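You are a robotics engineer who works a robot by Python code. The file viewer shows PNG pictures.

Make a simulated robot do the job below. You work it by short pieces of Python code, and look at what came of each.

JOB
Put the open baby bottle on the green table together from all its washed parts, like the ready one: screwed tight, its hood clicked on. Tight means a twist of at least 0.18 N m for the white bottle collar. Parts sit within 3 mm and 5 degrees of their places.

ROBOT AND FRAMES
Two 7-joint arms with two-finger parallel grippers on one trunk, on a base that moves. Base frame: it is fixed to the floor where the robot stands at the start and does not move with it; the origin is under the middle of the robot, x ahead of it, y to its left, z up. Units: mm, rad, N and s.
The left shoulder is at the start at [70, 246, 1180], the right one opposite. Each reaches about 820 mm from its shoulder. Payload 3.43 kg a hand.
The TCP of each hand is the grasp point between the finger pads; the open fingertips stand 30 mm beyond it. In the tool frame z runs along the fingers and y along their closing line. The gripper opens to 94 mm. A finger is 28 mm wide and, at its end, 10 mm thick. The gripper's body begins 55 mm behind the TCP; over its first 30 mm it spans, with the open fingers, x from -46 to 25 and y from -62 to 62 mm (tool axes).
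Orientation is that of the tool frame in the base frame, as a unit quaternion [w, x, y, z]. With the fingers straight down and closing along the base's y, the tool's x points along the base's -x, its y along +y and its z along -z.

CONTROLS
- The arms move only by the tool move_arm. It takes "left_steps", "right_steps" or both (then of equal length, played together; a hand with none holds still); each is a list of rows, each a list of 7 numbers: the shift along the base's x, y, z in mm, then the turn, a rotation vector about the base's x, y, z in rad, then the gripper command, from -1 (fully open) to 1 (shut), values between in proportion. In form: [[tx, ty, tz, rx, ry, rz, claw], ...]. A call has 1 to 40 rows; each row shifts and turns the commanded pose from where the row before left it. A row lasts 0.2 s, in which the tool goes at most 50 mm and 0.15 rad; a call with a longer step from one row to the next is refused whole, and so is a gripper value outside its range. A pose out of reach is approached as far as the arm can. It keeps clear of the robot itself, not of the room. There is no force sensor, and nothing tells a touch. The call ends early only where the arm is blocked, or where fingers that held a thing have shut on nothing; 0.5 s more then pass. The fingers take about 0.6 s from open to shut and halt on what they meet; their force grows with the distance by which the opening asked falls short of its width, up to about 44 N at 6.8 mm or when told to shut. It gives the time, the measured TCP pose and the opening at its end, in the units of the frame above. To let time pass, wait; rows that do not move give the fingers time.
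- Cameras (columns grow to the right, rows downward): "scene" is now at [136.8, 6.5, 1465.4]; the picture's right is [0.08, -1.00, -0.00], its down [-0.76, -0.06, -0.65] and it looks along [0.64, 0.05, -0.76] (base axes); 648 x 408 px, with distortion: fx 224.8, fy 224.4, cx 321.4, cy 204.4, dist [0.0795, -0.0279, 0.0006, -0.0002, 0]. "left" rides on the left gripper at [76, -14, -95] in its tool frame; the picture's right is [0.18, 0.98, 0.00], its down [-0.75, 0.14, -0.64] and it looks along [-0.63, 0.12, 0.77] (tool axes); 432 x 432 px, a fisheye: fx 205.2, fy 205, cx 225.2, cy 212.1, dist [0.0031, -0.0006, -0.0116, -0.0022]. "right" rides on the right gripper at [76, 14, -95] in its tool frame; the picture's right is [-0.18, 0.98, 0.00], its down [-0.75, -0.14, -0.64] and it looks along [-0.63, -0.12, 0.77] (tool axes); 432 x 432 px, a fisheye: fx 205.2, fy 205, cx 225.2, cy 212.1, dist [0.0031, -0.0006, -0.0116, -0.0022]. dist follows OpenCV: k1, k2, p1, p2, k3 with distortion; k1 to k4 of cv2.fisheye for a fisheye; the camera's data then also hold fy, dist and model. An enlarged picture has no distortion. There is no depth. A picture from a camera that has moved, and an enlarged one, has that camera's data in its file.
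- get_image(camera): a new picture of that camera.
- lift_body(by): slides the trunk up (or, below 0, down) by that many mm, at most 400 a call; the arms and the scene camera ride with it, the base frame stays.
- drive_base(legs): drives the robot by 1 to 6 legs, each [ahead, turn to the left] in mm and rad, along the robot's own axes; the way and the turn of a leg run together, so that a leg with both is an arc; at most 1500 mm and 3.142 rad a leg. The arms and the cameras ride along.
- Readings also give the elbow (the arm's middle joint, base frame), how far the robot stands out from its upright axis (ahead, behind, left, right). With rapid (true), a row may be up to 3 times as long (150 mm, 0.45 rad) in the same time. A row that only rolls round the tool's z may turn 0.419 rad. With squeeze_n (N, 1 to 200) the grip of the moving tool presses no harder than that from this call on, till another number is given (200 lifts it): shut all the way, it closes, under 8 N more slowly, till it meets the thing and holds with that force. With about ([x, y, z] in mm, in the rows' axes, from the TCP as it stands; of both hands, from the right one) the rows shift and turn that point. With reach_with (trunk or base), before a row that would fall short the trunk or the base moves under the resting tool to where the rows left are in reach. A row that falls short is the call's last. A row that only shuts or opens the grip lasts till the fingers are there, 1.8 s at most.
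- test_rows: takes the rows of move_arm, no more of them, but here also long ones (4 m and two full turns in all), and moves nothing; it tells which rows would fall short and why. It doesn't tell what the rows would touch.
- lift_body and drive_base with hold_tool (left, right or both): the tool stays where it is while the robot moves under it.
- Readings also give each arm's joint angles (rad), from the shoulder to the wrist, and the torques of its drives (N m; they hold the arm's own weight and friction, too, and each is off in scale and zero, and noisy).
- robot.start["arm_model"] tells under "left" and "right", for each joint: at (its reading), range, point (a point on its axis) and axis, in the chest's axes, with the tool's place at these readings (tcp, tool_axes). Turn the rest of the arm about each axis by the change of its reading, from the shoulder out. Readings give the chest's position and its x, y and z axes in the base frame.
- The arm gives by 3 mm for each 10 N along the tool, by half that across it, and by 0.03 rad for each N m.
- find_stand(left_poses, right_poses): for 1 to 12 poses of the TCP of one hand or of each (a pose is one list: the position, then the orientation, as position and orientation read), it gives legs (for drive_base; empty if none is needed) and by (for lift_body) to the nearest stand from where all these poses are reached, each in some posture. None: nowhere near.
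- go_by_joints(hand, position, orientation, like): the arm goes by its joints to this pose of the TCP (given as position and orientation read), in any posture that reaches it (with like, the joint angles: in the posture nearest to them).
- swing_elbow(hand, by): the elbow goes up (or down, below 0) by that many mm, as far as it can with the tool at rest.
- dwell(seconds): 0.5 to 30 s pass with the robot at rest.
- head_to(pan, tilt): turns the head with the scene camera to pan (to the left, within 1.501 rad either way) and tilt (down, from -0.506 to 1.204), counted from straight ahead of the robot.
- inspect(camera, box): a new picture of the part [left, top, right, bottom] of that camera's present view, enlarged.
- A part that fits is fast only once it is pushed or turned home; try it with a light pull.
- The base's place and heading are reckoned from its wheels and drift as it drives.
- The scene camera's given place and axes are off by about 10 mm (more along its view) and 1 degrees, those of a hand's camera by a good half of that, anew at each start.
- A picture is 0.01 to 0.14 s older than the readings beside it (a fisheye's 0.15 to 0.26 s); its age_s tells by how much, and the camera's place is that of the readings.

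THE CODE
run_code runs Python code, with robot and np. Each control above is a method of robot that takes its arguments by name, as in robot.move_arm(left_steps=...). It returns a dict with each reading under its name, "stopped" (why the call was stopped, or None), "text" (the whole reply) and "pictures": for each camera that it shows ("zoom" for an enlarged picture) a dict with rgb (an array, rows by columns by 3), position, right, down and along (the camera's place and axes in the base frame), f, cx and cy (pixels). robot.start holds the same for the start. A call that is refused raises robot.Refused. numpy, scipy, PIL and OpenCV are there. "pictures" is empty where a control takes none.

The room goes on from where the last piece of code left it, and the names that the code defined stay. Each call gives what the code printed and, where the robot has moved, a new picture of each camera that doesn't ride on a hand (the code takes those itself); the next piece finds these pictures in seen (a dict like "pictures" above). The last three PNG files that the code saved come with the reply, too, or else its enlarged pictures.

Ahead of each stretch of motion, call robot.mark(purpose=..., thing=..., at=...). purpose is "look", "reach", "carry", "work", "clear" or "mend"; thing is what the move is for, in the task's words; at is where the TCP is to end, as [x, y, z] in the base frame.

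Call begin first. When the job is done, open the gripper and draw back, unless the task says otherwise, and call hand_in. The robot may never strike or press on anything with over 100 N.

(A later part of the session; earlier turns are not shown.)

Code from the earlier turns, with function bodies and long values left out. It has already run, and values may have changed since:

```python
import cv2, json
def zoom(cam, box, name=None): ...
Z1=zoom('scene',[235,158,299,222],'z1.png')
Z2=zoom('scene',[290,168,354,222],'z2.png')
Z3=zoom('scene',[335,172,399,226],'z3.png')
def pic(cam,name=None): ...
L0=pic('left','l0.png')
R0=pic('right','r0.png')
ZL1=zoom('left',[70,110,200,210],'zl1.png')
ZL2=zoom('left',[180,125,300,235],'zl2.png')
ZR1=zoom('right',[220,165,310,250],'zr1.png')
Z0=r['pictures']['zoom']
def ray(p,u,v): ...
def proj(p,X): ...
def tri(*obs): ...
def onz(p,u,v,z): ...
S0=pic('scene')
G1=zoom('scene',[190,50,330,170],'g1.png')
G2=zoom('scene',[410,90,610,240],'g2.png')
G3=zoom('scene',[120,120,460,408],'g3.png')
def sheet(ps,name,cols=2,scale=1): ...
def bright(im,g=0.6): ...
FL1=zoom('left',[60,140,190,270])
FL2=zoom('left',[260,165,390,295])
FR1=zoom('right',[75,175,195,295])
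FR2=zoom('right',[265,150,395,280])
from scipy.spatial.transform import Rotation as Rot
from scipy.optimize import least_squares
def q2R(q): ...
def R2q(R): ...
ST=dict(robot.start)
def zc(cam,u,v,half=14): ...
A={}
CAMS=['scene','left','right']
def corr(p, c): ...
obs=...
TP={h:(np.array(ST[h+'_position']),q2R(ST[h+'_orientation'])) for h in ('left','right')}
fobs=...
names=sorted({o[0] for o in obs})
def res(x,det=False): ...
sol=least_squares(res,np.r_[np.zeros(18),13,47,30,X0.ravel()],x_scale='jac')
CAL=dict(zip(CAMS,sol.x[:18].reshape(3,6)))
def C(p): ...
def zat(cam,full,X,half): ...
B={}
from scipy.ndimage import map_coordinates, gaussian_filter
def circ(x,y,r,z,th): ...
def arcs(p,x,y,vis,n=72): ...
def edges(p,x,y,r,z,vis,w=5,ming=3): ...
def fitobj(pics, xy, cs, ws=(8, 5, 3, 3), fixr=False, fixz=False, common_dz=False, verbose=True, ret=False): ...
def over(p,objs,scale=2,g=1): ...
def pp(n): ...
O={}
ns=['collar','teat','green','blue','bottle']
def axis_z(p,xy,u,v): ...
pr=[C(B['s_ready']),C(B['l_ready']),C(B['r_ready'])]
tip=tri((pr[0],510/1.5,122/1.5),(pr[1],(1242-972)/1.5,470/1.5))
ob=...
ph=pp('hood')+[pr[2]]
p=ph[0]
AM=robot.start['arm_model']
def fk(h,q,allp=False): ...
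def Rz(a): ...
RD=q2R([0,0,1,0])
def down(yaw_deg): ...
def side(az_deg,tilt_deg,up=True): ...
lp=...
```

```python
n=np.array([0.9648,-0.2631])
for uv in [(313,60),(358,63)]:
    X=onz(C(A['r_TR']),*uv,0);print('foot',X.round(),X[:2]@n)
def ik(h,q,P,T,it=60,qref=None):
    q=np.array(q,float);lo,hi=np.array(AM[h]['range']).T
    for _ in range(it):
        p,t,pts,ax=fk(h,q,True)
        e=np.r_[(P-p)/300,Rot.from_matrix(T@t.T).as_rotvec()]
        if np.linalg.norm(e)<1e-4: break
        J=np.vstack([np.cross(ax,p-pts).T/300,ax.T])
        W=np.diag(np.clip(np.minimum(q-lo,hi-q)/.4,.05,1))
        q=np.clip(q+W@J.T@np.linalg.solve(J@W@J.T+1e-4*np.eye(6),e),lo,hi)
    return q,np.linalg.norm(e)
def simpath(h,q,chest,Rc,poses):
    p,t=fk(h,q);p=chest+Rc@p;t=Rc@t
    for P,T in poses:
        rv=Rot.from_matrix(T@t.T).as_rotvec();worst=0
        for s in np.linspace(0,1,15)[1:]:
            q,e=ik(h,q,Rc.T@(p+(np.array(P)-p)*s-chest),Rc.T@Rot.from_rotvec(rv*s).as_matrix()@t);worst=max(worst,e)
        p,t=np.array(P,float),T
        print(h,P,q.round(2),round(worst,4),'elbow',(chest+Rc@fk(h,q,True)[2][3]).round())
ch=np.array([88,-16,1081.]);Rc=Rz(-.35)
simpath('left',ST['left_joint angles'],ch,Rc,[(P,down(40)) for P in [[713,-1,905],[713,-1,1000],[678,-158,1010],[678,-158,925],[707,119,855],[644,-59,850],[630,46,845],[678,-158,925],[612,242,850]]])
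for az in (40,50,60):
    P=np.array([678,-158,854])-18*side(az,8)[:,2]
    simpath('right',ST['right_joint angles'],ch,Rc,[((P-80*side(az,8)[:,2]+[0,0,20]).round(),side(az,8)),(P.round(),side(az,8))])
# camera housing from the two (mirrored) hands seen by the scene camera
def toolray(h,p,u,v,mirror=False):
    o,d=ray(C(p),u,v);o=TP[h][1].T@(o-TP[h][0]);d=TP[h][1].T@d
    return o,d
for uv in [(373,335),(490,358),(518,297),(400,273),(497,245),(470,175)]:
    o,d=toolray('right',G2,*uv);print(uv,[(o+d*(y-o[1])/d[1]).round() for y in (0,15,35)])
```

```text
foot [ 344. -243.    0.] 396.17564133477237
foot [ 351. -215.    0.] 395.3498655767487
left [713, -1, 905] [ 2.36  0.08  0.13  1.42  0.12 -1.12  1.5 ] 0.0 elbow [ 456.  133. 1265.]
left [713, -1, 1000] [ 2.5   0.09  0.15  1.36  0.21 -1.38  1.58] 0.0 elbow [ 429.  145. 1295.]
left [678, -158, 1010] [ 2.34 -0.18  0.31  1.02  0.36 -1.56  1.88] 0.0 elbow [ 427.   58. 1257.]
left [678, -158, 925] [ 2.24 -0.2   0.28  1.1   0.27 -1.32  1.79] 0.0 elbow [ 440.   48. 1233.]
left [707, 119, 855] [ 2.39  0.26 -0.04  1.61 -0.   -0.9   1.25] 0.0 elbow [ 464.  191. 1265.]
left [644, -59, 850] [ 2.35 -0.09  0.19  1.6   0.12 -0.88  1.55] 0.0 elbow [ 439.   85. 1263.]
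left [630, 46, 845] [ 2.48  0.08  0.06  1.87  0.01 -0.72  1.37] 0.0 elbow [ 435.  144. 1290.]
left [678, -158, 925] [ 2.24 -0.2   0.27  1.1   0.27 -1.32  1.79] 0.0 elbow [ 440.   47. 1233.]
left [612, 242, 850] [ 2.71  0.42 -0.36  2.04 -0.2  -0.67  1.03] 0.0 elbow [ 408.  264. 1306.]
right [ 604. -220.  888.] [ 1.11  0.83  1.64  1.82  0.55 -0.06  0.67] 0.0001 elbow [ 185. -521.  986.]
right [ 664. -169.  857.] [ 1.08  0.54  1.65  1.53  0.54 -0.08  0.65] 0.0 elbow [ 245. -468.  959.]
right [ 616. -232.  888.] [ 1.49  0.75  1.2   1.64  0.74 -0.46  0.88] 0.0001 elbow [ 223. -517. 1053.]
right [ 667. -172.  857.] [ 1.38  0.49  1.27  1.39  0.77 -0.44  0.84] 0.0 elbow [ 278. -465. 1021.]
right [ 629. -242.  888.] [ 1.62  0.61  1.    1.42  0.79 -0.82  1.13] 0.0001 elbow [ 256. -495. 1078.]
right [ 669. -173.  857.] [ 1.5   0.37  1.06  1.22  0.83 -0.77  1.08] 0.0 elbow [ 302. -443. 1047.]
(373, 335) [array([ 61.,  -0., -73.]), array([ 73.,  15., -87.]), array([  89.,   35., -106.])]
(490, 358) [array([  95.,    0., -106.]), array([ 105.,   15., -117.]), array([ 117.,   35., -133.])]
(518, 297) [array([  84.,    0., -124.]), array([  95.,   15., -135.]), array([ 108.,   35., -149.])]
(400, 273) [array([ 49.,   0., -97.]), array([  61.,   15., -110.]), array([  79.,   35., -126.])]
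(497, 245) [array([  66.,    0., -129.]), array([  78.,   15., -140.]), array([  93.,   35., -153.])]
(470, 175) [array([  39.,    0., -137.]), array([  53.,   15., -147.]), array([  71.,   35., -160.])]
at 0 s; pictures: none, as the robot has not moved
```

```python
def upd(r,show=True):
    ST.update({k:v for k,v in r.items() if k not in('pictures',)})
    if show: print(r['text'])
    return r
robot.mark(purpose='reach',thing='open baby bottle and its washed parts',at=[605,-60,1083])
r=upd(robot.drive_base(legs=[[88,-0.35]]),False);print(r['stopped'])
r=upd(robot.lift_body(by=-100))
```

```text
None
time_s: 3.8
left_position: [600.9, -54.7, 1082.3]
left_orientation: [0.0, 0.17, 0.985, 0.0]
left_gripper_width: 93.9
left_joint angles: [2.731, 0.199, 0.51, 1.571, 0.086, -1.557, 0.976]
left_joint torques: [11.72, 1.65, 2.64, -6.59, -0.1, 0.14, -0.04]
left_elbow: [371.8, 189.9, 1333.0]
right_position: [359.9, -335.8, 1078.1]
right_orientation: [0.001, 0.169, 0.986, 0.0]
right_gripper_width: 93.9
right_joint angles: [2.913, 0.862, 0.712, 2.136, -0.229, -1.801, 1.438]
right_joint torques: [7.39, -4.88, 2.95, -5.32, -0.08, 0.07, 0.04]
right_elbow: [63.7, -487.8, 1273.1]
trunk travel left (down, up): [-660.0, 180.0]
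robot x, y, heading: [83.5, -13.5, -0.34]
stands out: [560.0, 272.0, 360.0, 532.0]
chest position: [83.4, -14.3, 1082.0]
chest axes: [[0.9422, -0.3351, 0.0002], [0.3351, 0.9422, 0.0], [-0.0002, 0.0001, 1.0]]
head pan, tilt: [0.077, 0.869]
at 4 s; pictures: scene
```

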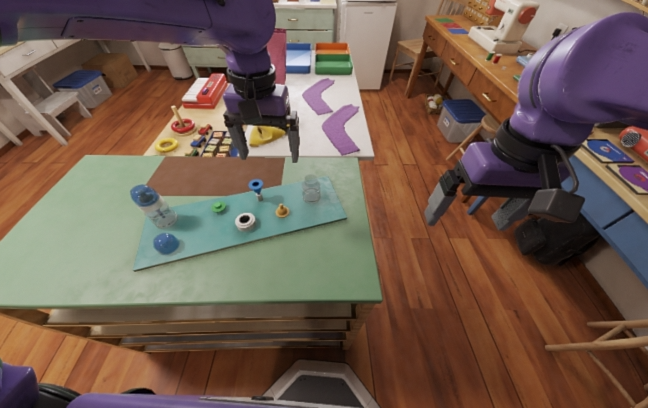

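```python
for d in (A,B):
    for p in d.values(): p['ep']=0
for p in (Z0,Z1,Z2,Z3,S0,G1,G2,G3,L0,ZL1,ZL2,FL1,FL2,R0,ZR1,FR1,FR2): p['ep']=0
EP=1;FULL={};TPS={0:TP}
def newep(ep):
    global EP
    EP=ep
    TPS[ep]={h:(np.array(ST[h+'_position']),q2R(ST[h+'_orientation'])) for h in ('left','right')}
    for c in CAMS:
        p=pic(c);p['cam']=c;p['ep']=ep;FULL[c]=p
def look(cam,X,size):
    # enlarged picture of a ball of that radius round X
    p=C(FULL[cam]);X=np.array(X,float)
    d=X-p['position'];d/=np.linalg.norm(d);a=np.cross(d,p['down']);a/=np.linalg.norm(a);b=np.cross(d,a)
    th=np.linspace(0,6.28,16);U=proj(p,X+size*(np.outer(np.cos(th),a)+np.outer(np.sin(th),b)))
    H,W=p['rgb'].shape[:2]
    lo=np.maximum(np.floor(U.min(0)),0);hi=np.minimum(np.ceil(U.max(0)),[W-1,H-1])
    z=zoom(cam,[lo[0],lo[1],hi[0],hi[1]]);z['cam']=cam;z['ep']=EP;return z
newep(1)
E1={}
cen={'bottle':(865,50),'teat':(828,35),'collar':(825,40),'green':(825,35),'blue':(855,45),'hood':(830,42),'ready':(885,75)}
for c in CAMS:
    for n,(z,s) in cen.items(): E1[c,n]=look(c,[*O[n][0],z],s)
for c,f in zip(CAMS,'abc'): sheet([over(C(E1[c,n]),[O[n]],1) for n in cen]+[FULL[c]],f+'.png',cols=3 if c=='scene' else 4)
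```

```text
Traceback (most recent call last):
  File "code16", line 24, in <module>
    for n,(z,s) in cen.items(): E1[c,n]=look(c,[*O[n][0],z],s)
                                        ~~~~^^^^^^^^^^^^^^^^^^
  File "code16", line 19, in look
    z=zoom(cam,[lo[0],lo[1],hi[0],hi[1]]);z['cam']=cam;z['ep']=EP;return z
  File "code2", line 3, in zoom
    r=robot.inspect(camera=cam, box=[int(b) for b in box])
Refused: 437 is not a number from 0 to 432
at 4 s; pictures: 077_zoom.png, 078_zoom.png, 079_zoom.png
```

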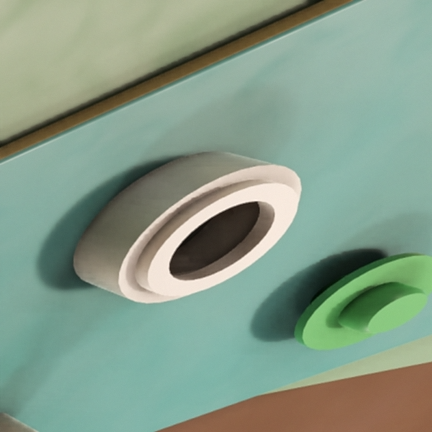

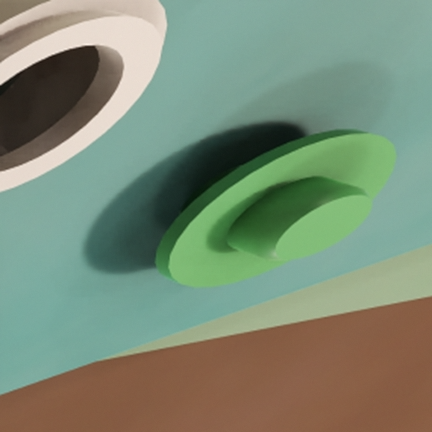

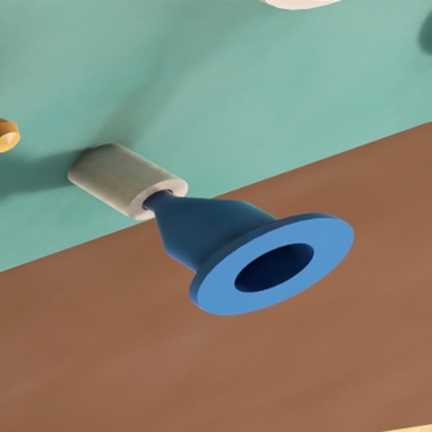

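```python
for c in CAMS:
    for n,(z,s) in cen.items():
        if (c,n) in E1: continue
        try: E1[c,n]=look(c,[*O[n][0],z],s)
        except robot.Refused as e: print(c,n,e)
for c,f in zip(CAMS,'abc'): sheet([over(C(E1[c,n]),[O[n]],1) for n in cen if (c,n) in E1]+[FULL[c]],f+'.png',cols=3 if c=='scene' else 4)
```

```text
right hood 437 is not a number from 0 to 432
right ready 442 is not a number from 0 to 432
at 4 s; pictures: a.png, b.png, c.png
```

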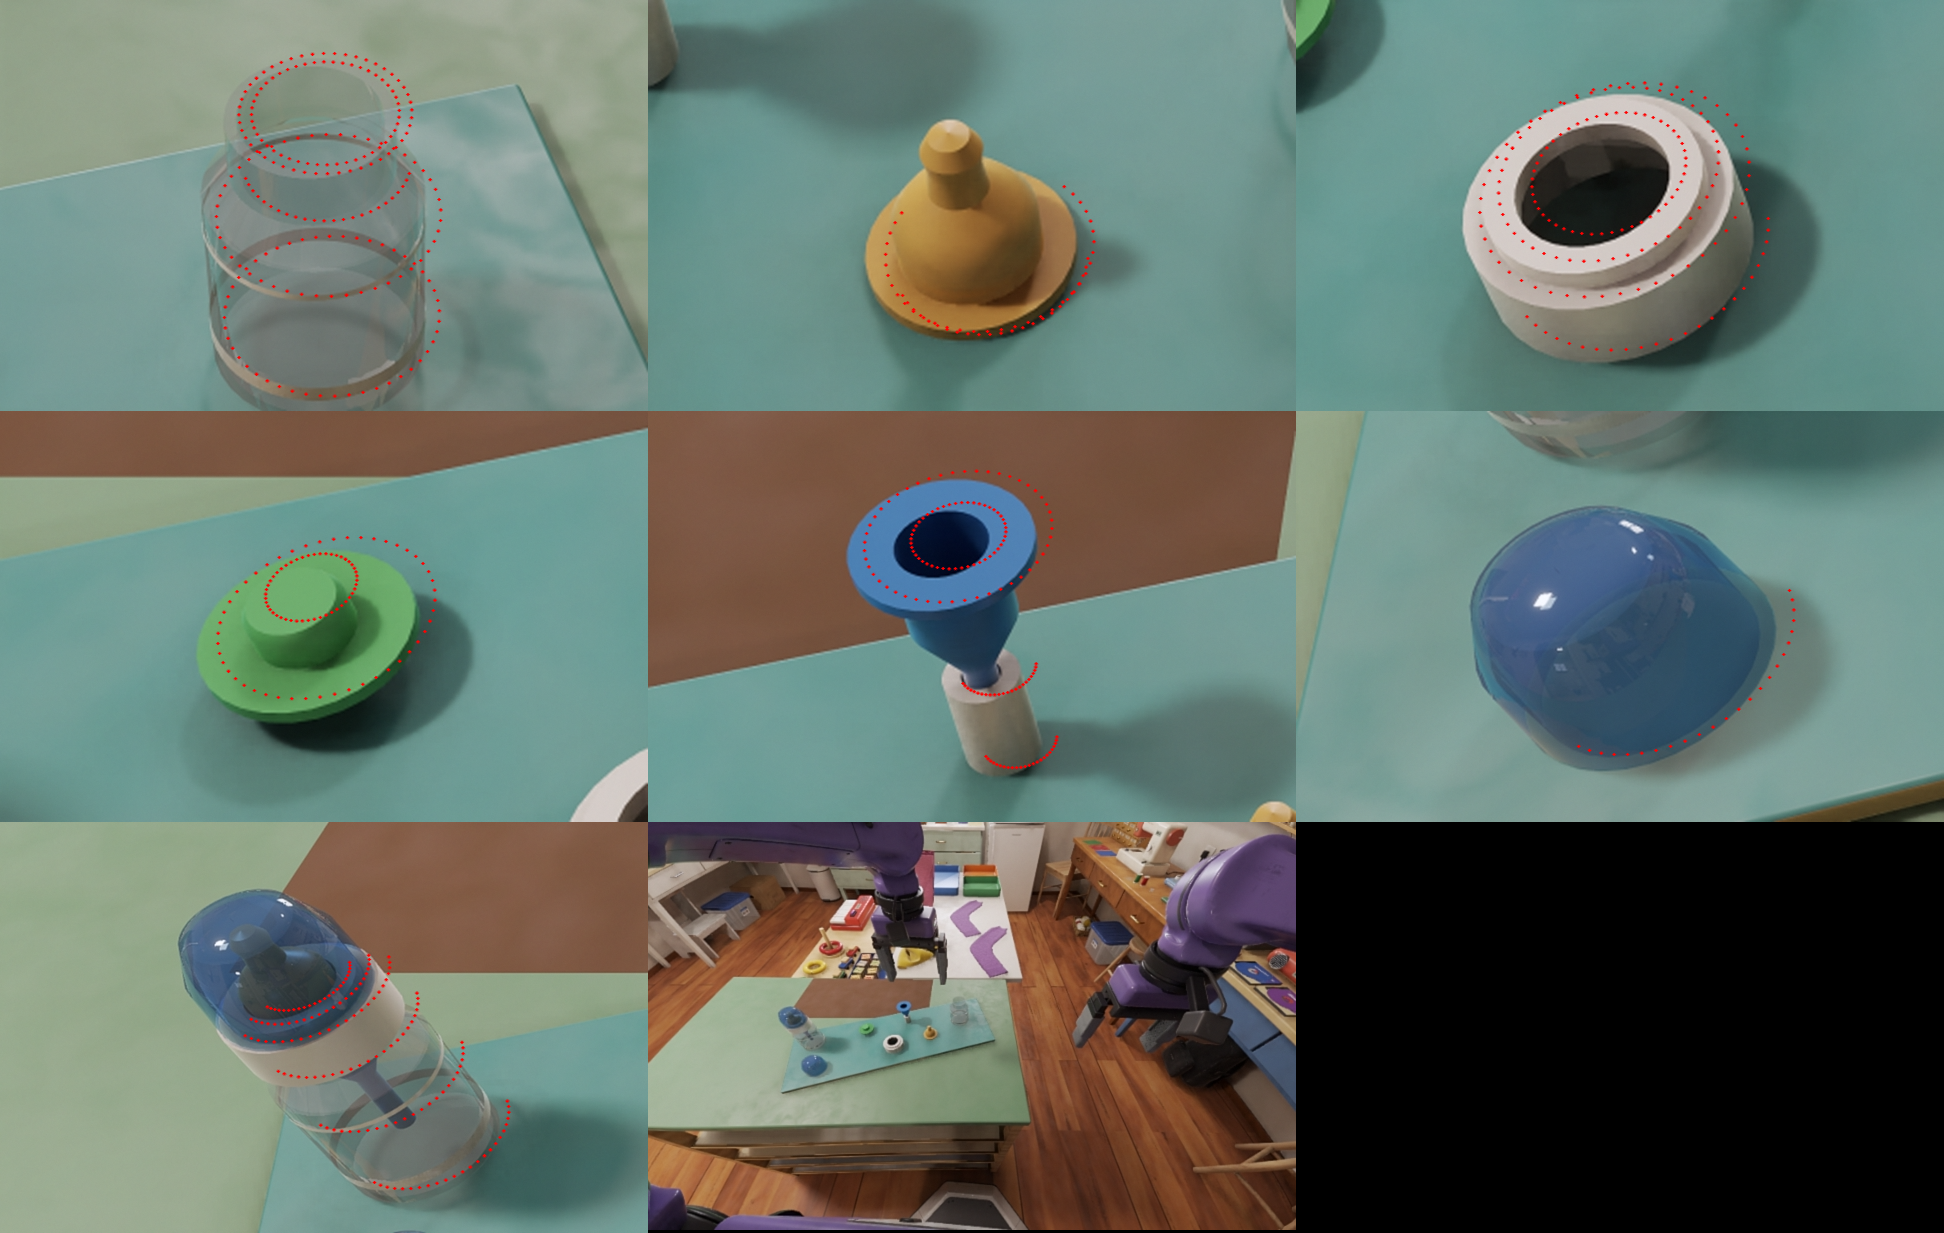

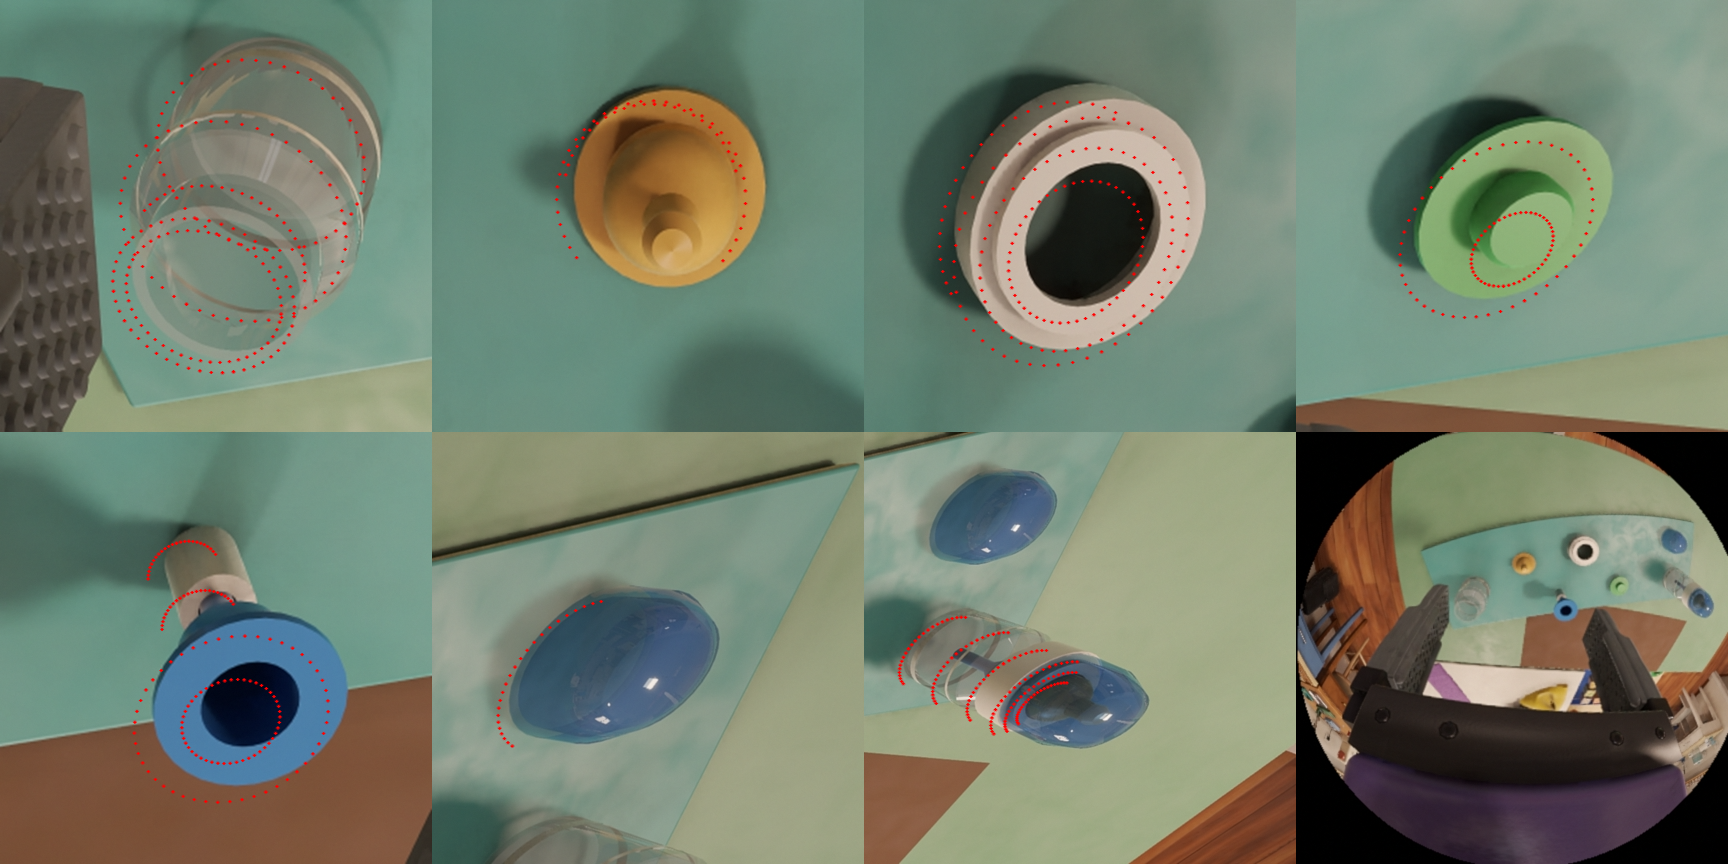

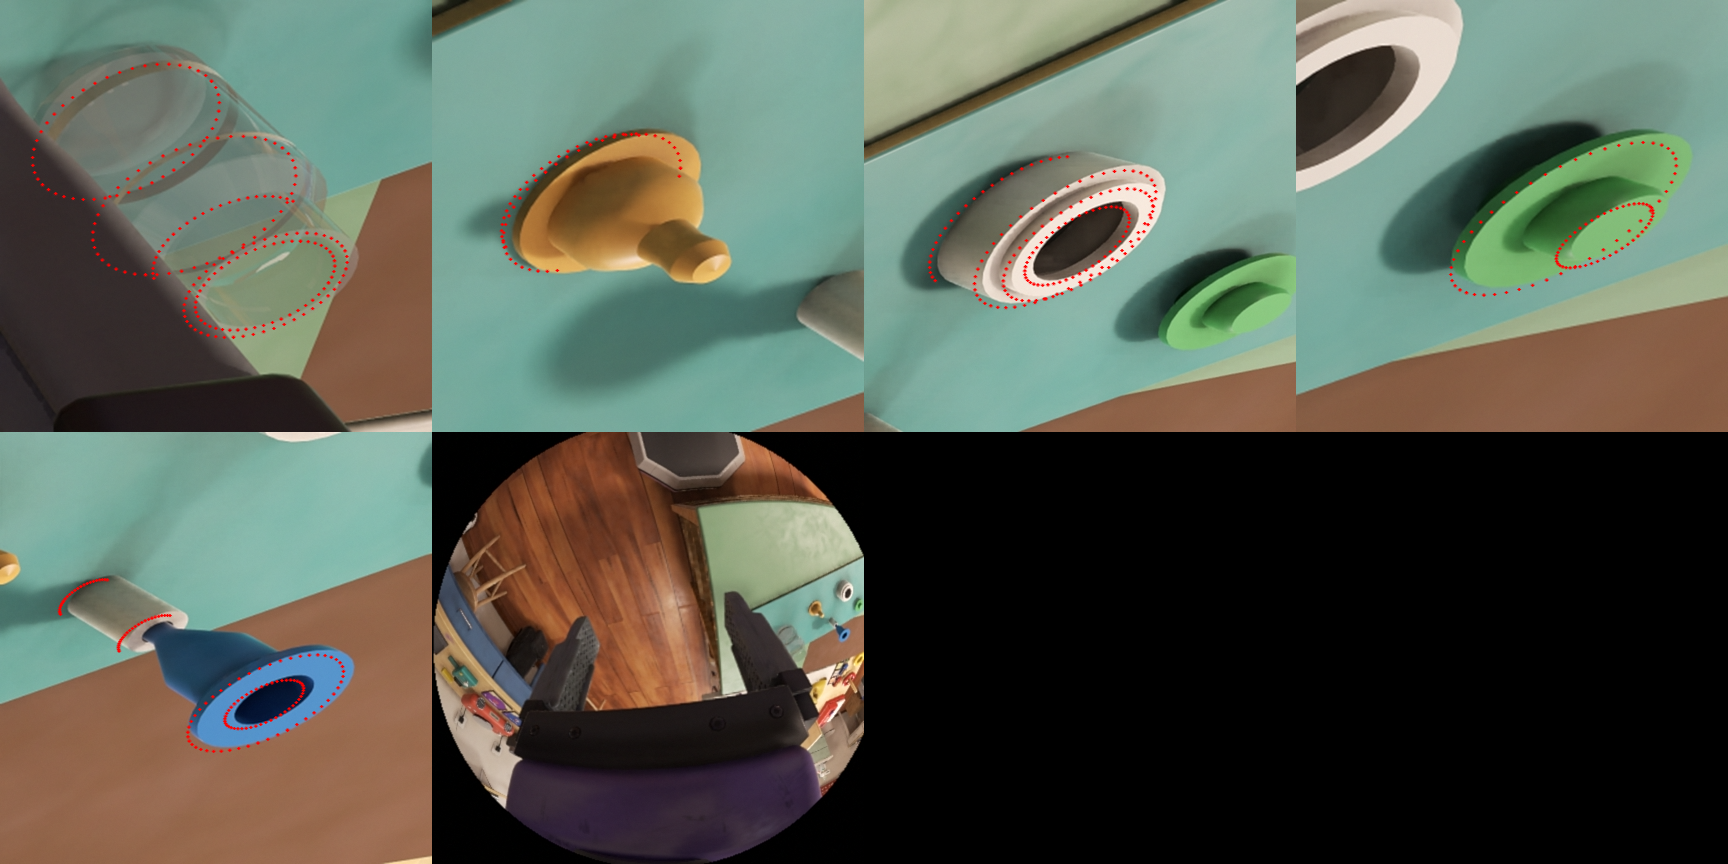

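```python
WID={0:{'left':93.9,'right':93.9},1:{'left':93.9,'right':93.9}}
PAR={};PRI={}
def par(k,v,mu=None,sd=None):
    PAR[k]=np.array(v,float)
    PRI[k]=(np.array(v if mu is None else mu,float),np.broadcast_to(np.array(50. if sd is None else sd,float),PAR[k].shape))
for c in CAMS:
    k=1 if c=='scene' else .6; par(('cal',c),CAL[c],np.zeros(6),[.012*k]*3+[6*k,6*k,12*k])
par('drift',[-2.8,4.6,0],np.zeros(3),[10,10,.02]);par('fing',[13.7,48.3,29.5],[14,48,30],[1,1.5,.5])
for n_,X in zip(names,sol.x[21:].reshape(-1,3)): par(('pt',n_),X+[-2.8,4.6,0])
def Dm(ep,P):
    return (Rz(P['drift'][2]),np.r_[P['drift'][:2],0]) if ep==0 else (np.eye(3),np.zeros(3))
def noise(ep,c,P):
    v=P.get(('nz',ep,c),np.zeros(6));R=Rot.from_rotvec(v[:3]).as_matrix()
    o=TPS[ep][c][0] if c!='scene' else np.array([170,-20,1400.])
    D,d=Dm(ep,P)
    return D@R,D@(o-R@o+v[3:])+d
def C(p,P=PAR):
    q=corr(p,P['cal',p['cam']]);R,t=noise(p['ep'],p['cam'],P)
    q['position']=R@q['position']+t
    for k in('right','down','along'):q[k]=R@q[k]
    return q
def tool(ep,h,P=PAR):
    R,t=noise(ep,h,P);return R@TPS[ep][h][0]+t,R@TPS[ep][h][1]
# shapes: circles (r, height over the part's reference), outer profile for self-hiding
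SH={'collar':[[14.9,24.2,'all'],[21.3,24.2,'all'],[26.25,19.3,'all'],[26.25,0,'near']],
 'teat':[[20.2,2.8,'all']],
 'green':[[8.44,21.5,'all'],[20.3,12.5,'all']],
 'blue':[[20.3,0,'all'],[10.3,0,'all']],
 'peg':[[8.8,0,'near'],[8.8,26,'near']],
 'bottle':[[20.8,84.7,'all'],[17.8,84.7,'all'],[20.75,68.7,'near']],
 'hood':[[25.4,0,'near']]}
PROF={'collar':([0,19.3,19.31,24.2],[26.2,26.2,21.3,21.3]),'teat':([0,2.8,2.81,10,16,21,22,33,38],[20.2,20.2,15,15,13,8,7,6.5,5]),'green':([0,9.5,9.51,12.5,12.51,21.5],[10,10,20.3,20.3,10,9])}
for n_,cs in SH.items(): par(('sh',n_),np.array([c[:2] for c in cs]).ravel(),None,np.array([[3,3 if c[1] else .001] for c in cs]).ravel())
par('mat',[813.])
for n_ in SH: par(('pos',n_),np.r_[O['blue' if n_=='peg' else n_][0]+[-2.8,4.6],69 if n_=='blue' else 0],None,[50,50,50 if n_=='blue' else .001])
def hidden(p,X,shape=None,base=None):
    o=p['position'];hid=np.zeros(len(X),bool)
    for h in('left','right'):
        P0,R=tool(p['ep'],h);w=WID[p['ep']][h]/2
        a=(X-P0)@R;b=(o-P0)@R
        for lo,hi in [([-15,w-.5,0],[15,w+12,30.5]),([-15,-w-12,0],[15,-w+.5,30.5]),([-16,w-3,-55],[16,w+21,3]),([-16,-w-21,-55],[16,-w+3,3]),([-30,-62,-130],[27,62,-54])]:
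            d=b-a;d[abs(d)<1e-9]=1e-9;t1=(np.array(lo)-a)/d;t2=(np.array(hi)-a)/d
            tn=np.minimum(t1,t2).max(1);tf=np.maximum(t1,t2).min(1);hid|=(tn<tf)&(tf>0)&(tn<1)
    if shape in PROF:
        d=o-X;d/=np.linalg.norm(d,axis=1)[:,None];Q=X[:,None]+np.arange(1.5,60,1.)[None,:,None]*d[:,None]-base
        hid|=(np.hypot(Q[...,0],Q[...,1])<np.interp(Q[...,2],*PROF[shape],left=0,right=0)-.2).any(1)
    return hid
def findedges(p,b,r,h,vis,w,shape=None):
    th,U,N=edges(p,b[0],b[1],r,b[2]+h,vis,w,2.5)
    ok=~hidden(p,circ(b[0],b[1],r,b[2]+h,th),shape,b) if len(th) else np.zeros(0,bool)
    return th[ok],U[ok],N[ok]
def base(n,P=PAR): return P['pos',n]+[0,0,P['mat'][0]]
def shp(n): return n.split('#')[0]
VIEWS=[]
for n_ in SH:
    m='blue' if n_=='peg' else n_
    VIEWS+=[(n_,B['s_'+m]),(n_,B['l_'+m])]+[(n_,E1[c,m]) for c in CAMS if (c,m) in E1]
VIEWS+=[('bottle',ZR1),('hood',B['r_ready'])]
def rob(e): return np.sign(e)*np.sqrt(np.log1p(e*e))
def bundle(ws=(5,3)):
    global COV
    for n_,p in VIEWS:
        k=('nz',p['ep'],p['cam'])
        if k not in PAR: par(k,np.zeros(6),None,[.0007]*3+[.3]*3 if p['cam']=='scene' else [.0015]*3+[.3]*3)
    keys=list(PAR);idx={};o=0
    for k in keys: idx[k]=np.arange(o,o+len(PAR[k]));o+=len(PAR[k])
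    def dep(p): return [('cal',p['cam']),('nz',p['ep'],p['cam'])]+(['drift'] if p['ep']==0 else [])
    for w in ws:
        blocks=[]
        for n_,p in VIEWS:
            q=C(p);rz=PAR['sh',shp(n_)].reshape(-1,2)
            E=[(i,)+findedges(q,base(n_),*rz[i],SH[shp(n_)][i][2],w,shp(n_)) for i in range(len(rz))];E=[e for e in E if len(e[1])>3]
            if not E: continue
            def f(P,n_=n_,p=p,E=E):
                q=C(p,P);b=base(n_,P);rz=P['sh',shp(n_)].reshape(-1,2)
                return .5*rob(np.concatenate([((proj(q,circ(b[0],b[1],rz[i,0],b[2]+rz[i,1],th))-U)*N).sum(1) for i,th,U,N in E])/.7)
            blocks.append((f,dep(p)+[('pos',n_),('sh',shp(n_)),'mat']))
        for n_,p,u,v,s in obs: blocks.append((lambda P,n_=n_,p=p,u=u,v=v,s=s:(proj(C(p,P),P['pt',n_])[0]-[u,v])/s,dep(p)+[('pt',n_)]))
        for h,sx,sy,p,u,v,s in fobs:
            def f(P,h=h,sx=sx,sy=sy,p=p,u=u,v=v,s=s):
                t,R=tool(p['ep'],h,P);g=P['fing']
                return (proj(C(p,P),t+R@np.array([sx*g[0],sy*(g[1]+(WID[p['ep']][h]-93.9)/2),g[2]]))[0]-[u,v])/s
            blocks.append((f,list(set(dep(p)+['fing',('nz',p['ep'],h)]))))
        for it in range(6):
            H=np.zeros((o,o));g=np.zeros(o);cost=0;cnt=0
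            for k in keys:
                mu,sd=PRI[k];H[idx[k],idx[k]]+=1/sd**2;g[idx[k]]+=(PAR[k]-mu)/sd**2
            for f,ks in blocks:
                ks=[k for k in ks if k in PAR];r0=f(PAR);cols=[]
                for k in ks:
                    for j in range(len(PAR[k])):
                        PAR[k][j]+=1e-6;cols.append((f(PAR)-r0)/1e-6);PAR[k][j]-=1e-6
                J=np.array(cols).T;ii=np.concatenate([idx[k] for k in ks])
                if len(r0)>2: # reweighted step for the robust rows
                    e=np.sqrt(np.expm1(4*r0**2));wt=1/np.sqrt(1+e*e);dr=np.where(e>1e-6,e/(1+e*e)/np.maximum(2*abs(r0),1e-9),1)
                    J=J/dr[:,None]*wt[:,None];r1=.5*np.sign(r0)*e*wt
                else: r1=r0
                H[np.ix_(ii,ii)]+=J.T@J;g[ii]+=J.T@r1;cost+=r0@r0;cnt+=len(r0)
            dx=-np.linalg.solve(H,g)
            for k in keys: PAR[k]+=dx[idx[k]]
        print('w',w,'cost',round(cost,1),cnt)
    sd=np.sqrt(np.diag(np.linalg.inv(H)));COV={k:sd[idx[k]] for k in keys}
def report(kinds=('cal','pos','sh','nz')):
    for k in PAR:
        if isinstance(k,str) or k[0] in kinds: print(k,PAR[k].round(4 if k[0] in('cal','nz') else 2),COV[k].round(2) if k[0] not in('nz','sh') else '')
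import time;t0=time.time();bundle((6,3));print(time.time()-t0);report()
```

```text
w 6 cost 628.3 3761
w 3 cost 254.6 3877
7.206230878829956
('cal', 'scene') [-0.0113  0.0064 -0.0047  2.4609  9.226  10.0306] [0.   0.   0.   0.77 0.67 1.2 ]
('cal', 'left') [-0.0037 -0.0005  0.0088 -0.6618 -2.0485 12.1561] [0.   0.   0.   0.27 0.44 1.27]
('cal', 'right') [ 0.0051  0.     -0.0014 -0.1323 -1.2106  3.9806] [0.   0.   0.   0.29 0.45 1.33]
drift [-1.98  0.14  0.01] [0.5  0.67 0.  ]
fing [13.68 48.22 29.84] [0.18 0.45 0.49]
('sh', 'collar') [15.01 23.98 21.43 23.96 26.42 18.96 26.38 -0.  ] 
('sh', 'teat') [20.42  3.13] 
('sh', 'green') [ 8.45 20.93 20.38 11.97] 
('sh', 'blue') [20.41  0.   10.33 -0.  ] 
('sh', 'peg') [ 8.96 -0.    9.13 26.13] 
('sh', 'bottle') [20.85 84.96 17.83 84.94 20.75 68.84] 
('sh', 'hood') [25.3  0. ] 
mat [809.98] [1.44]
('pos', 'collar') [628.75  50.51  -0.  ] [0.88 0.41 0.  ]
('pos', 'teat') [644.11 -55.27   0.  ] [0.9  0.39 0.  ]
('pos', 'green') [705.8  124.15  -0.  ] [0.98 0.52 0.  ]
('pos', 'blue') [713.01   3.49  68.95] [0.94 0.44 0.18]
('pos', 'peg') [713.12   3.57  -0.  ] [0.97 0.45 0.  ]
('pos', 'bottle') [ 677.99 -153.91    0.  ] [0.91 0.4  0.  ]
('pos', 'hood') [609.04 247.11   0.  ] [0.96 0.59 0.  ]
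('nz', 0, 'scene') [-0.      0.0001 -0.0001  0.0622 -0.1432 -0.0146] 
('nz', 0, 'left') [ 0.0002  0.0013 -0.0001 -0.0424  0.0837 -0.4783] 
('nz', 1, 'scene') [ 0.0003  0.0003  0.0003 -0.0253  0.1535 -0.005 ] 
('nz', 1, 'left') [-0.0005 -0.0015  0.0001  0.2503 -0.0448  0.748 ] 
('nz', 1, 'right') [-0.0001  0.0004  0.0016 -0.224  -0.1082 -0.0959] 
('nz', 0, 'right') [-0.0003 -0.     -0.0008 -0.0216  0.0596 -0.1527]
at 4 s; pictures: none, as the robot has not moved
```

```python
CMD={h:[np.array(ST[h+'_position'],float),q2R(ST[h+'_orientation']),-1.] for h in('left','right')}
def claw(w): return float(np.clip(1-2*w/94,-1,1))
def ease(s):
    s=np.clip(s,0,1);return s*s*(3-2*s)
def bez(pts,s):
    pts=[np.array(p,float) for p in pts]
    while len(pts)>1: pts=[a+(b-a)*s for a,b in zip(pts,pts[1:])]
    return pts[0]
def path(h,pts,R=None,g=None,n=None,v=35,rs=(0,1),gs=(0,1),start=None):
    P0,R0,g0=start or CMD[h];R=R0 if R is None else R;g=g0 if g is None else g
    u=np.linspace(0,1,200);Cv=np.array([bez([P0]+list(pts),s) for s in u]);L=np.r_[0,np.cumsum(np.linalg.norm(np.diff(Cv,axis=0),axis=1))]
    rv=Rot.from_matrix(R@R0.T).as_rotvec()
    if n is None: n=int(max(2,np.ceil(1.5*L[-1]/v),np.ceil(1.5*np.linalg.norm(rv)/(rs[1]-rs[0])/.145)))
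    out=[]
    for k in range(1,n+1):
        s=k/n;l=ease(s)*L[-1]
        out.append([np.array([np.interp(l,L,Cv[:,i]) for i in range(3)]),Rot.from_rotvec(rv*ease((s-rs[0])/(rs[1]-rs[0]))).as_matrix()@R0,g0+(g-g0)*float(np.clip((s-gs[0])/(gs[1]-gs[0]),0,1))])
    return out
def rows(h,way):
    P,R,_=CMD[h];out=[]
    for p,r_,g in way:
        out.append([float(x) for x in np.r_[p-P,Rot.from_matrix(r_@R.T).as_rotvec(),g]]);P,R=p,r_
    return out
LOG=[]
def status(hs=('left','right')):
    for h in hs:
        e=Rot.from_matrix(q2R(ST[h+'_orientation'])@CMD[h][1].T).as_rotvec()
        print(h,ST[h+'_position'],'err',(ST[h+'_position']-CMD[h][0]).round(1),e.round(3),'w',ST[h+'_gripper_width'],'\n   q',ST[h+'_joint angles'],'tq',ST[h+'_joint torques'])
def go(left=None,right=None,quiet=False,**kw):
    W={h:w for h,w in(('left',left),('right',right)) if w}
    n=max(len(w) for w in W.values());W={h:w+[w[-1]]*(n-len(w)) for h,w in W.items()}
    r=upd(robot.move_arm(**{h+'_steps':rows(h,w) for h,w in W.items()},**kw),False)
    for h,w in W.items(): CMD[h]=list(w[-1])
    LOG.append(dict(ST))
    if r['stopped']: print('STOPPED',r['text'])
    if not quiet: print('t',ST['time_s'],'chest',ST['chest position']);status(W)
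    return r
RS=side(50,8);GB=base('bottle')+[0,0,41]-18*RS[:,2]
pre=GB-65*RS[:,2]
wr=path('right',[pre-130*RS[:,2]+[0,0,30],pre],RS,rs=(0,.92))
bl=base('blue')
wl=path('left',[bl+[0,0,160],bl+[0,0,62]],down(20),claw(62),n=len(wr),rs=(0,.8),gs=(.3,.6))
print(len(wr),GB,pre)
box=np.array([[x,y,z] for x in(-46,25) for y in(-62,62) for z in(-55,-85)]+[[x,y,30] for x in(-14,14) for y in(-57,57)]+[[105,14,-115]])
print([round((p+box@R.T)[:,2].min()) for p,R,g in wr])
print(robot.test_rows(left_steps=rows('left',wl),right_steps=rows('right',wr))['text'])
```

```text
26 [ 666.5363 -167.5694  853.4856] [ 625.1617 -216.8777  862.5318]
[1047, 1042, 1035, 1026, 1015, 1002, 989, 975, 961, 946, 933, 920, 908, 898, 888, 880, 873, 861, 852, 844, 838, 833, 830, 827, 825, 825]
every row is in reach
at 4 s; pictures: scene
```

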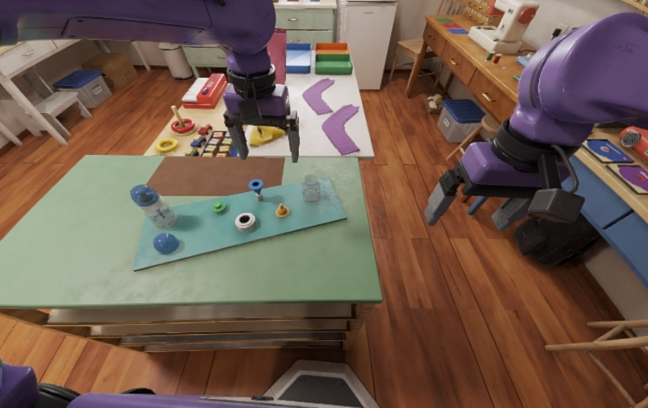

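```python
robot.mark(purpose='reach',thing='blue vent tube (left hand) and open baby bottle (right hand)',at=[713,3.5,905])
go(left=wl,right=wr);print(ST['right_elbow'],ST['left_elbow'])
def nextep():
    newep(EP+1);WID[EP]={h:ST[h+'_gripper_width'] for h in('left','right')}
def objs(*ns): return [(base(n)[:2],[[r,base(n)[2]+h,SH[shp(n)][i][2]] for i,(r,h) in enumerate(PAR['sh',shp(n)].reshape(-1,2))]) for n in ns]
nextep()
E2={}
for c,n_ in [('left','blue'),('left','teat'),('left','collar'),('left','green'),('left','bottle'),('right','bottle'),('right','blue'),('right','teat'),('right','collar'),('right','green'),('scene','bottle'),('scene','blue'),('scene','collar')]:
    try:E2[c,n_]=look(c,[*base(n_)[:2],cen[n_][0]],cen[n_][1])
    except robot.Refused as e: print(c,n_,e)
sheet([over(C(p),objs(k[1]),1) for k,p in E2.items() if k[0]=='left']+[FULL['left']],'a.png',3)
sheet([over(C(p),objs(k[1]),1) for k,p in E2.items() if k[0]=='right']+[FULL['right']],'b.png',3)
sheet([over(C(p),objs(k[1]),1) for k,p in E2.items() if k[0]=='scene']+[look('scene',pre,170)],'c.png',2)
```

```text
t 9.3 chest [83.8, -14.4, 1081.5]
left [712.0, 4.1, 941.4] err [-1.   0.6  0.5] [-0.002 -0.002 -0.001] w 61.6 
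   q [2.396, 0.15, 0.216, 1.388, 0.044, -1.234, 1.243] tq [16.55, 0.37, 1.36, -6.11, -0.15, 0.17, 0.02]
right [626.3, -216.0, 861.3] err [ 1.1  0.9 -1.2] [ 0.003 -0.004 -0.002] w 93.9 
   q [1.314, 0.707, 1.367, 1.557, 0.531, -0.433, 0.977] tq [15.38, 0.38, 5.77, 1.94, 0.32, -0.48, 0.01]
[227.4, -501.1, 1015.3] [450.3, 157.8, 1270.6]
at 9 s; pictures: scene, a.png, b.png, c.png
```

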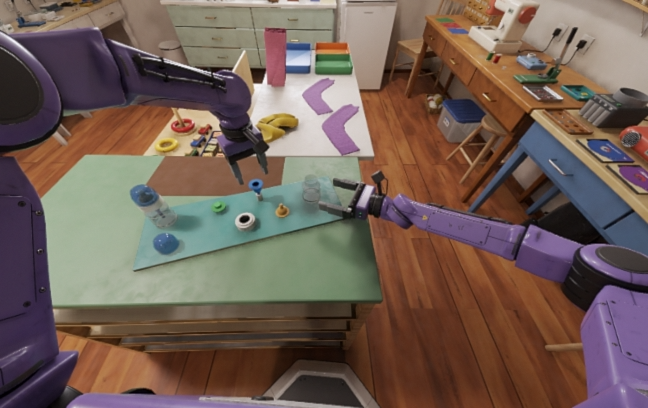

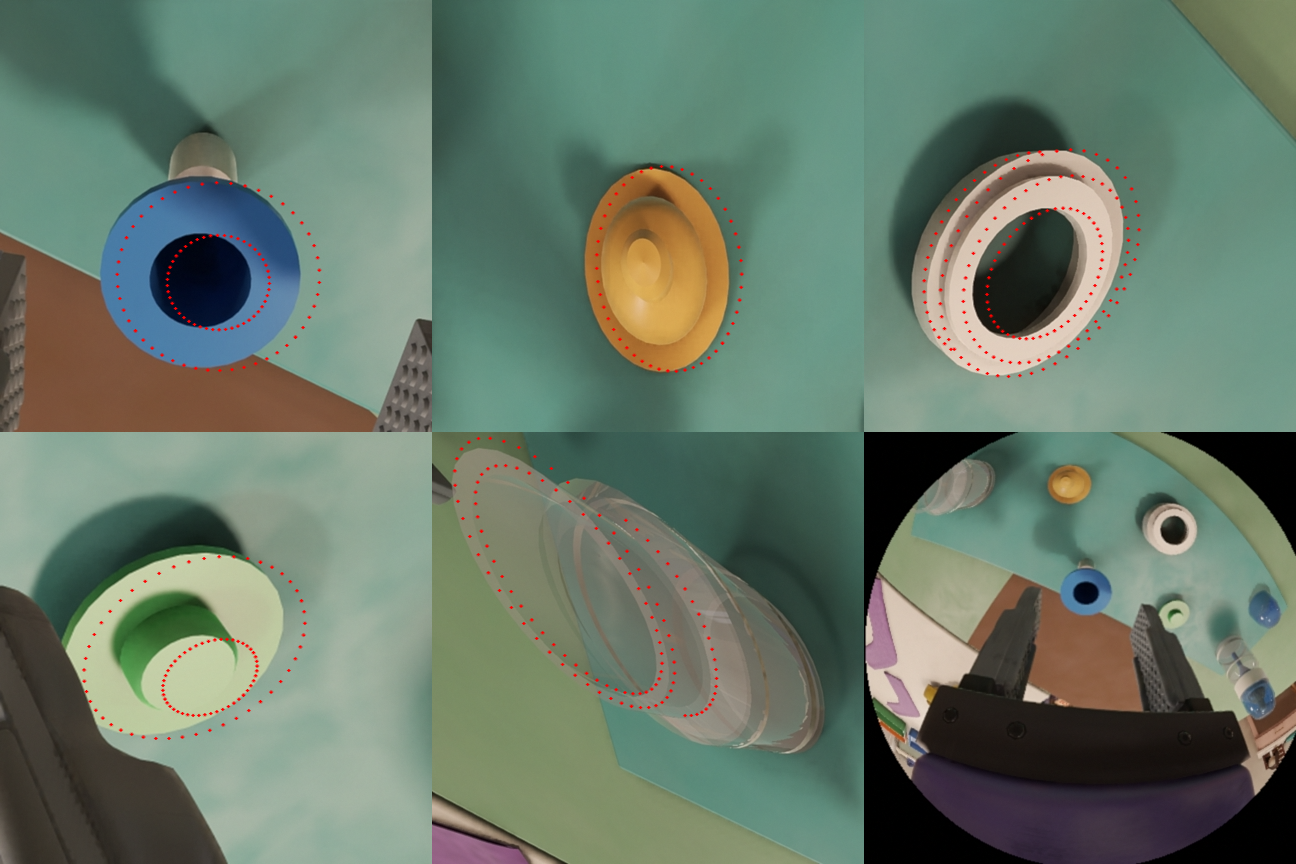

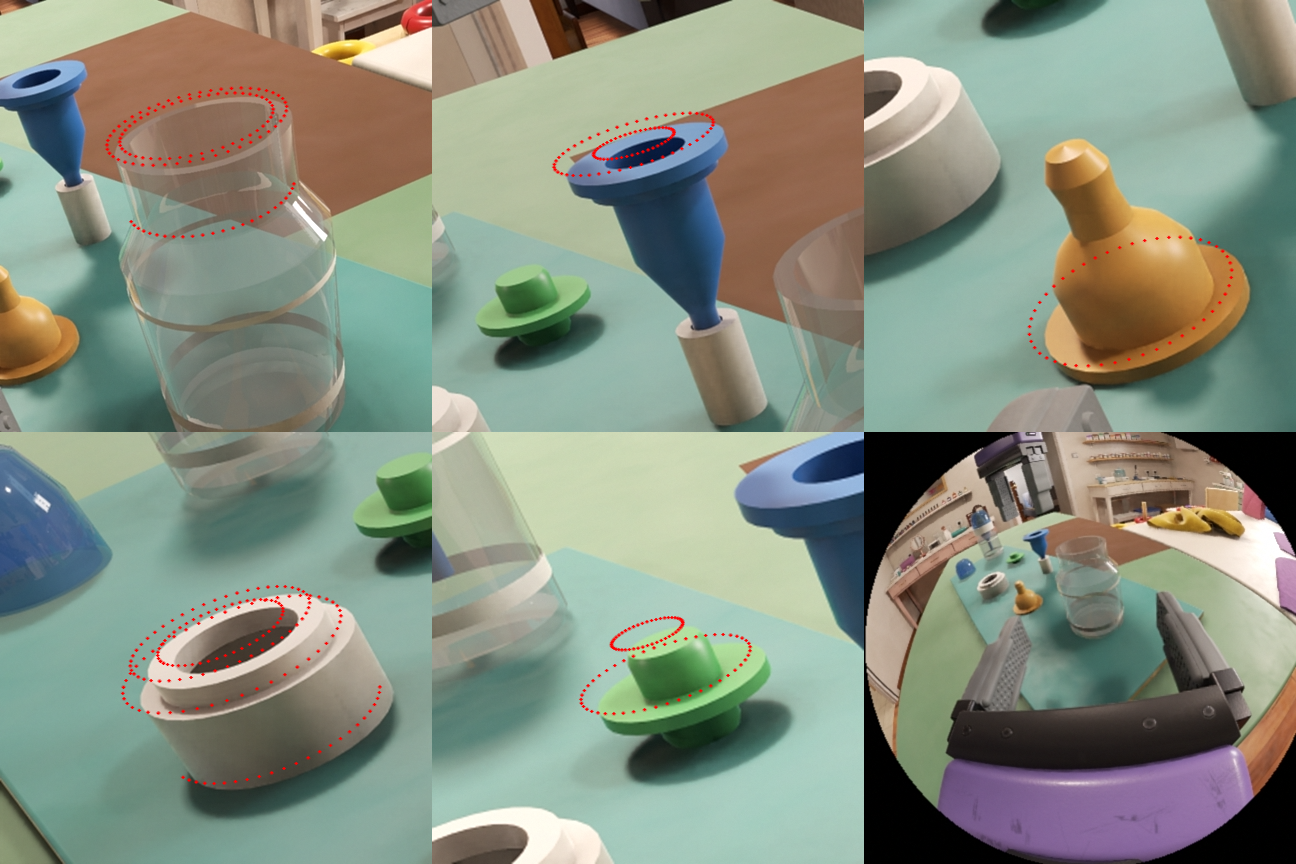

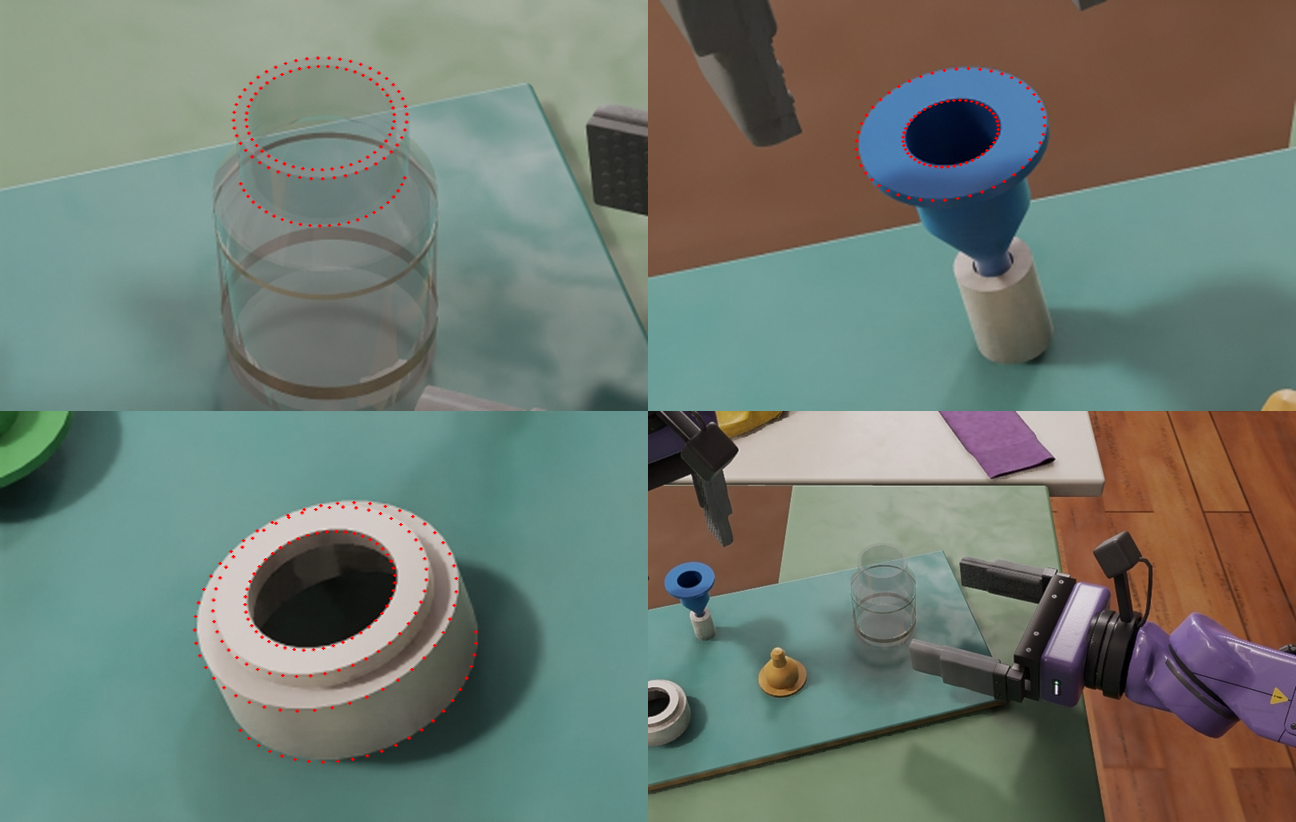

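```python
def dots(p,X,im=None,scale=2,g=.7,col=(255,0,0)):
    if im is None: im=cv2.resize(bright(p['rgb'],g),None,fx=scale,fy=scale,interpolation=cv2.INTER_CUBIC)
    for u in proj(p,X): cv2.circle(im,tuple(int(round(a*16)) for a in (u+.5)*scale-.5),32,col,-1,cv2.LINE_AA,4)
    return im
def tips(ep,h):
    t,R=tool(ep,h);g=PAR['fing'];return t+np.array([[sx*g[0],sy*(g[1]+(WID[ep][h]-93.9)/2),g[2]] for sx in(1,-1) for sy in(1,-1)])@R.T
a=look('left',[*base('blue')[:2],855],45);b=look('right',[*base('blue')[:2],855],45)
for x,k in((a,('left','blue')),(b,('right','blue'))):
    print(x['position'],E2[k]['position'],x['age_s'],cv2.phaseCorrelate(x['rgb'].mean(2),E2[k]['rgb'].mean(2)))
T2={h:look('scene',tips(2,h).mean(0),55) for h in('left','right')}
T2['rl']=look('right',tips(2,'left').mean(0),50)
T2['ll']=look('left',tips(2,'left').mean(0),40)
sheet([dots(C(T2[h]),tips(2,h),scale=1.5) for h in('left','right')],'a.png')
sheet([dots(C(T2[k]),tips(2,'left')) for k in('rl','ll')],'b.png')
for k,h in(('left','left'),('right','right'),('rl','left'),('ll','left')): print(k,proj(C(T2[k]),tips(2,h)).round(1).tolist())
print(robot.get_image(camera='scene')['text'])
```

```text
[ 646.3  -36.3 1034.6] [ 646.3  -36.3 1034.6] 0.202 ((-0.01813814396092539, -0.005830948024566851), 0.923019449403551)
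[ 583.2 -289.5  950.2] [ 583.2 -289.5  950.2] 0.224 ((0.014469350592321462, -0.0006073299546756061), 0.9586439779954549)
left [[238.5, 282.9], [458.1, 188.1], [198.2, 223.8], [414.6, 133.2]]
right [[388.5, 55.8], [243.4, 290.2], [395.9, 126.7], [255.8, 360.0]]
rl [[162.5, 279.8], [292.3, 263.6], [215.1, 257.0], [343.2, 239.1]]
ll [[396.3, 192.9], [53.6, 136.7], [350.7, 304.3], [48.9, 261.4]]
taken
at 9 s; pictures: a.png, b.png
```

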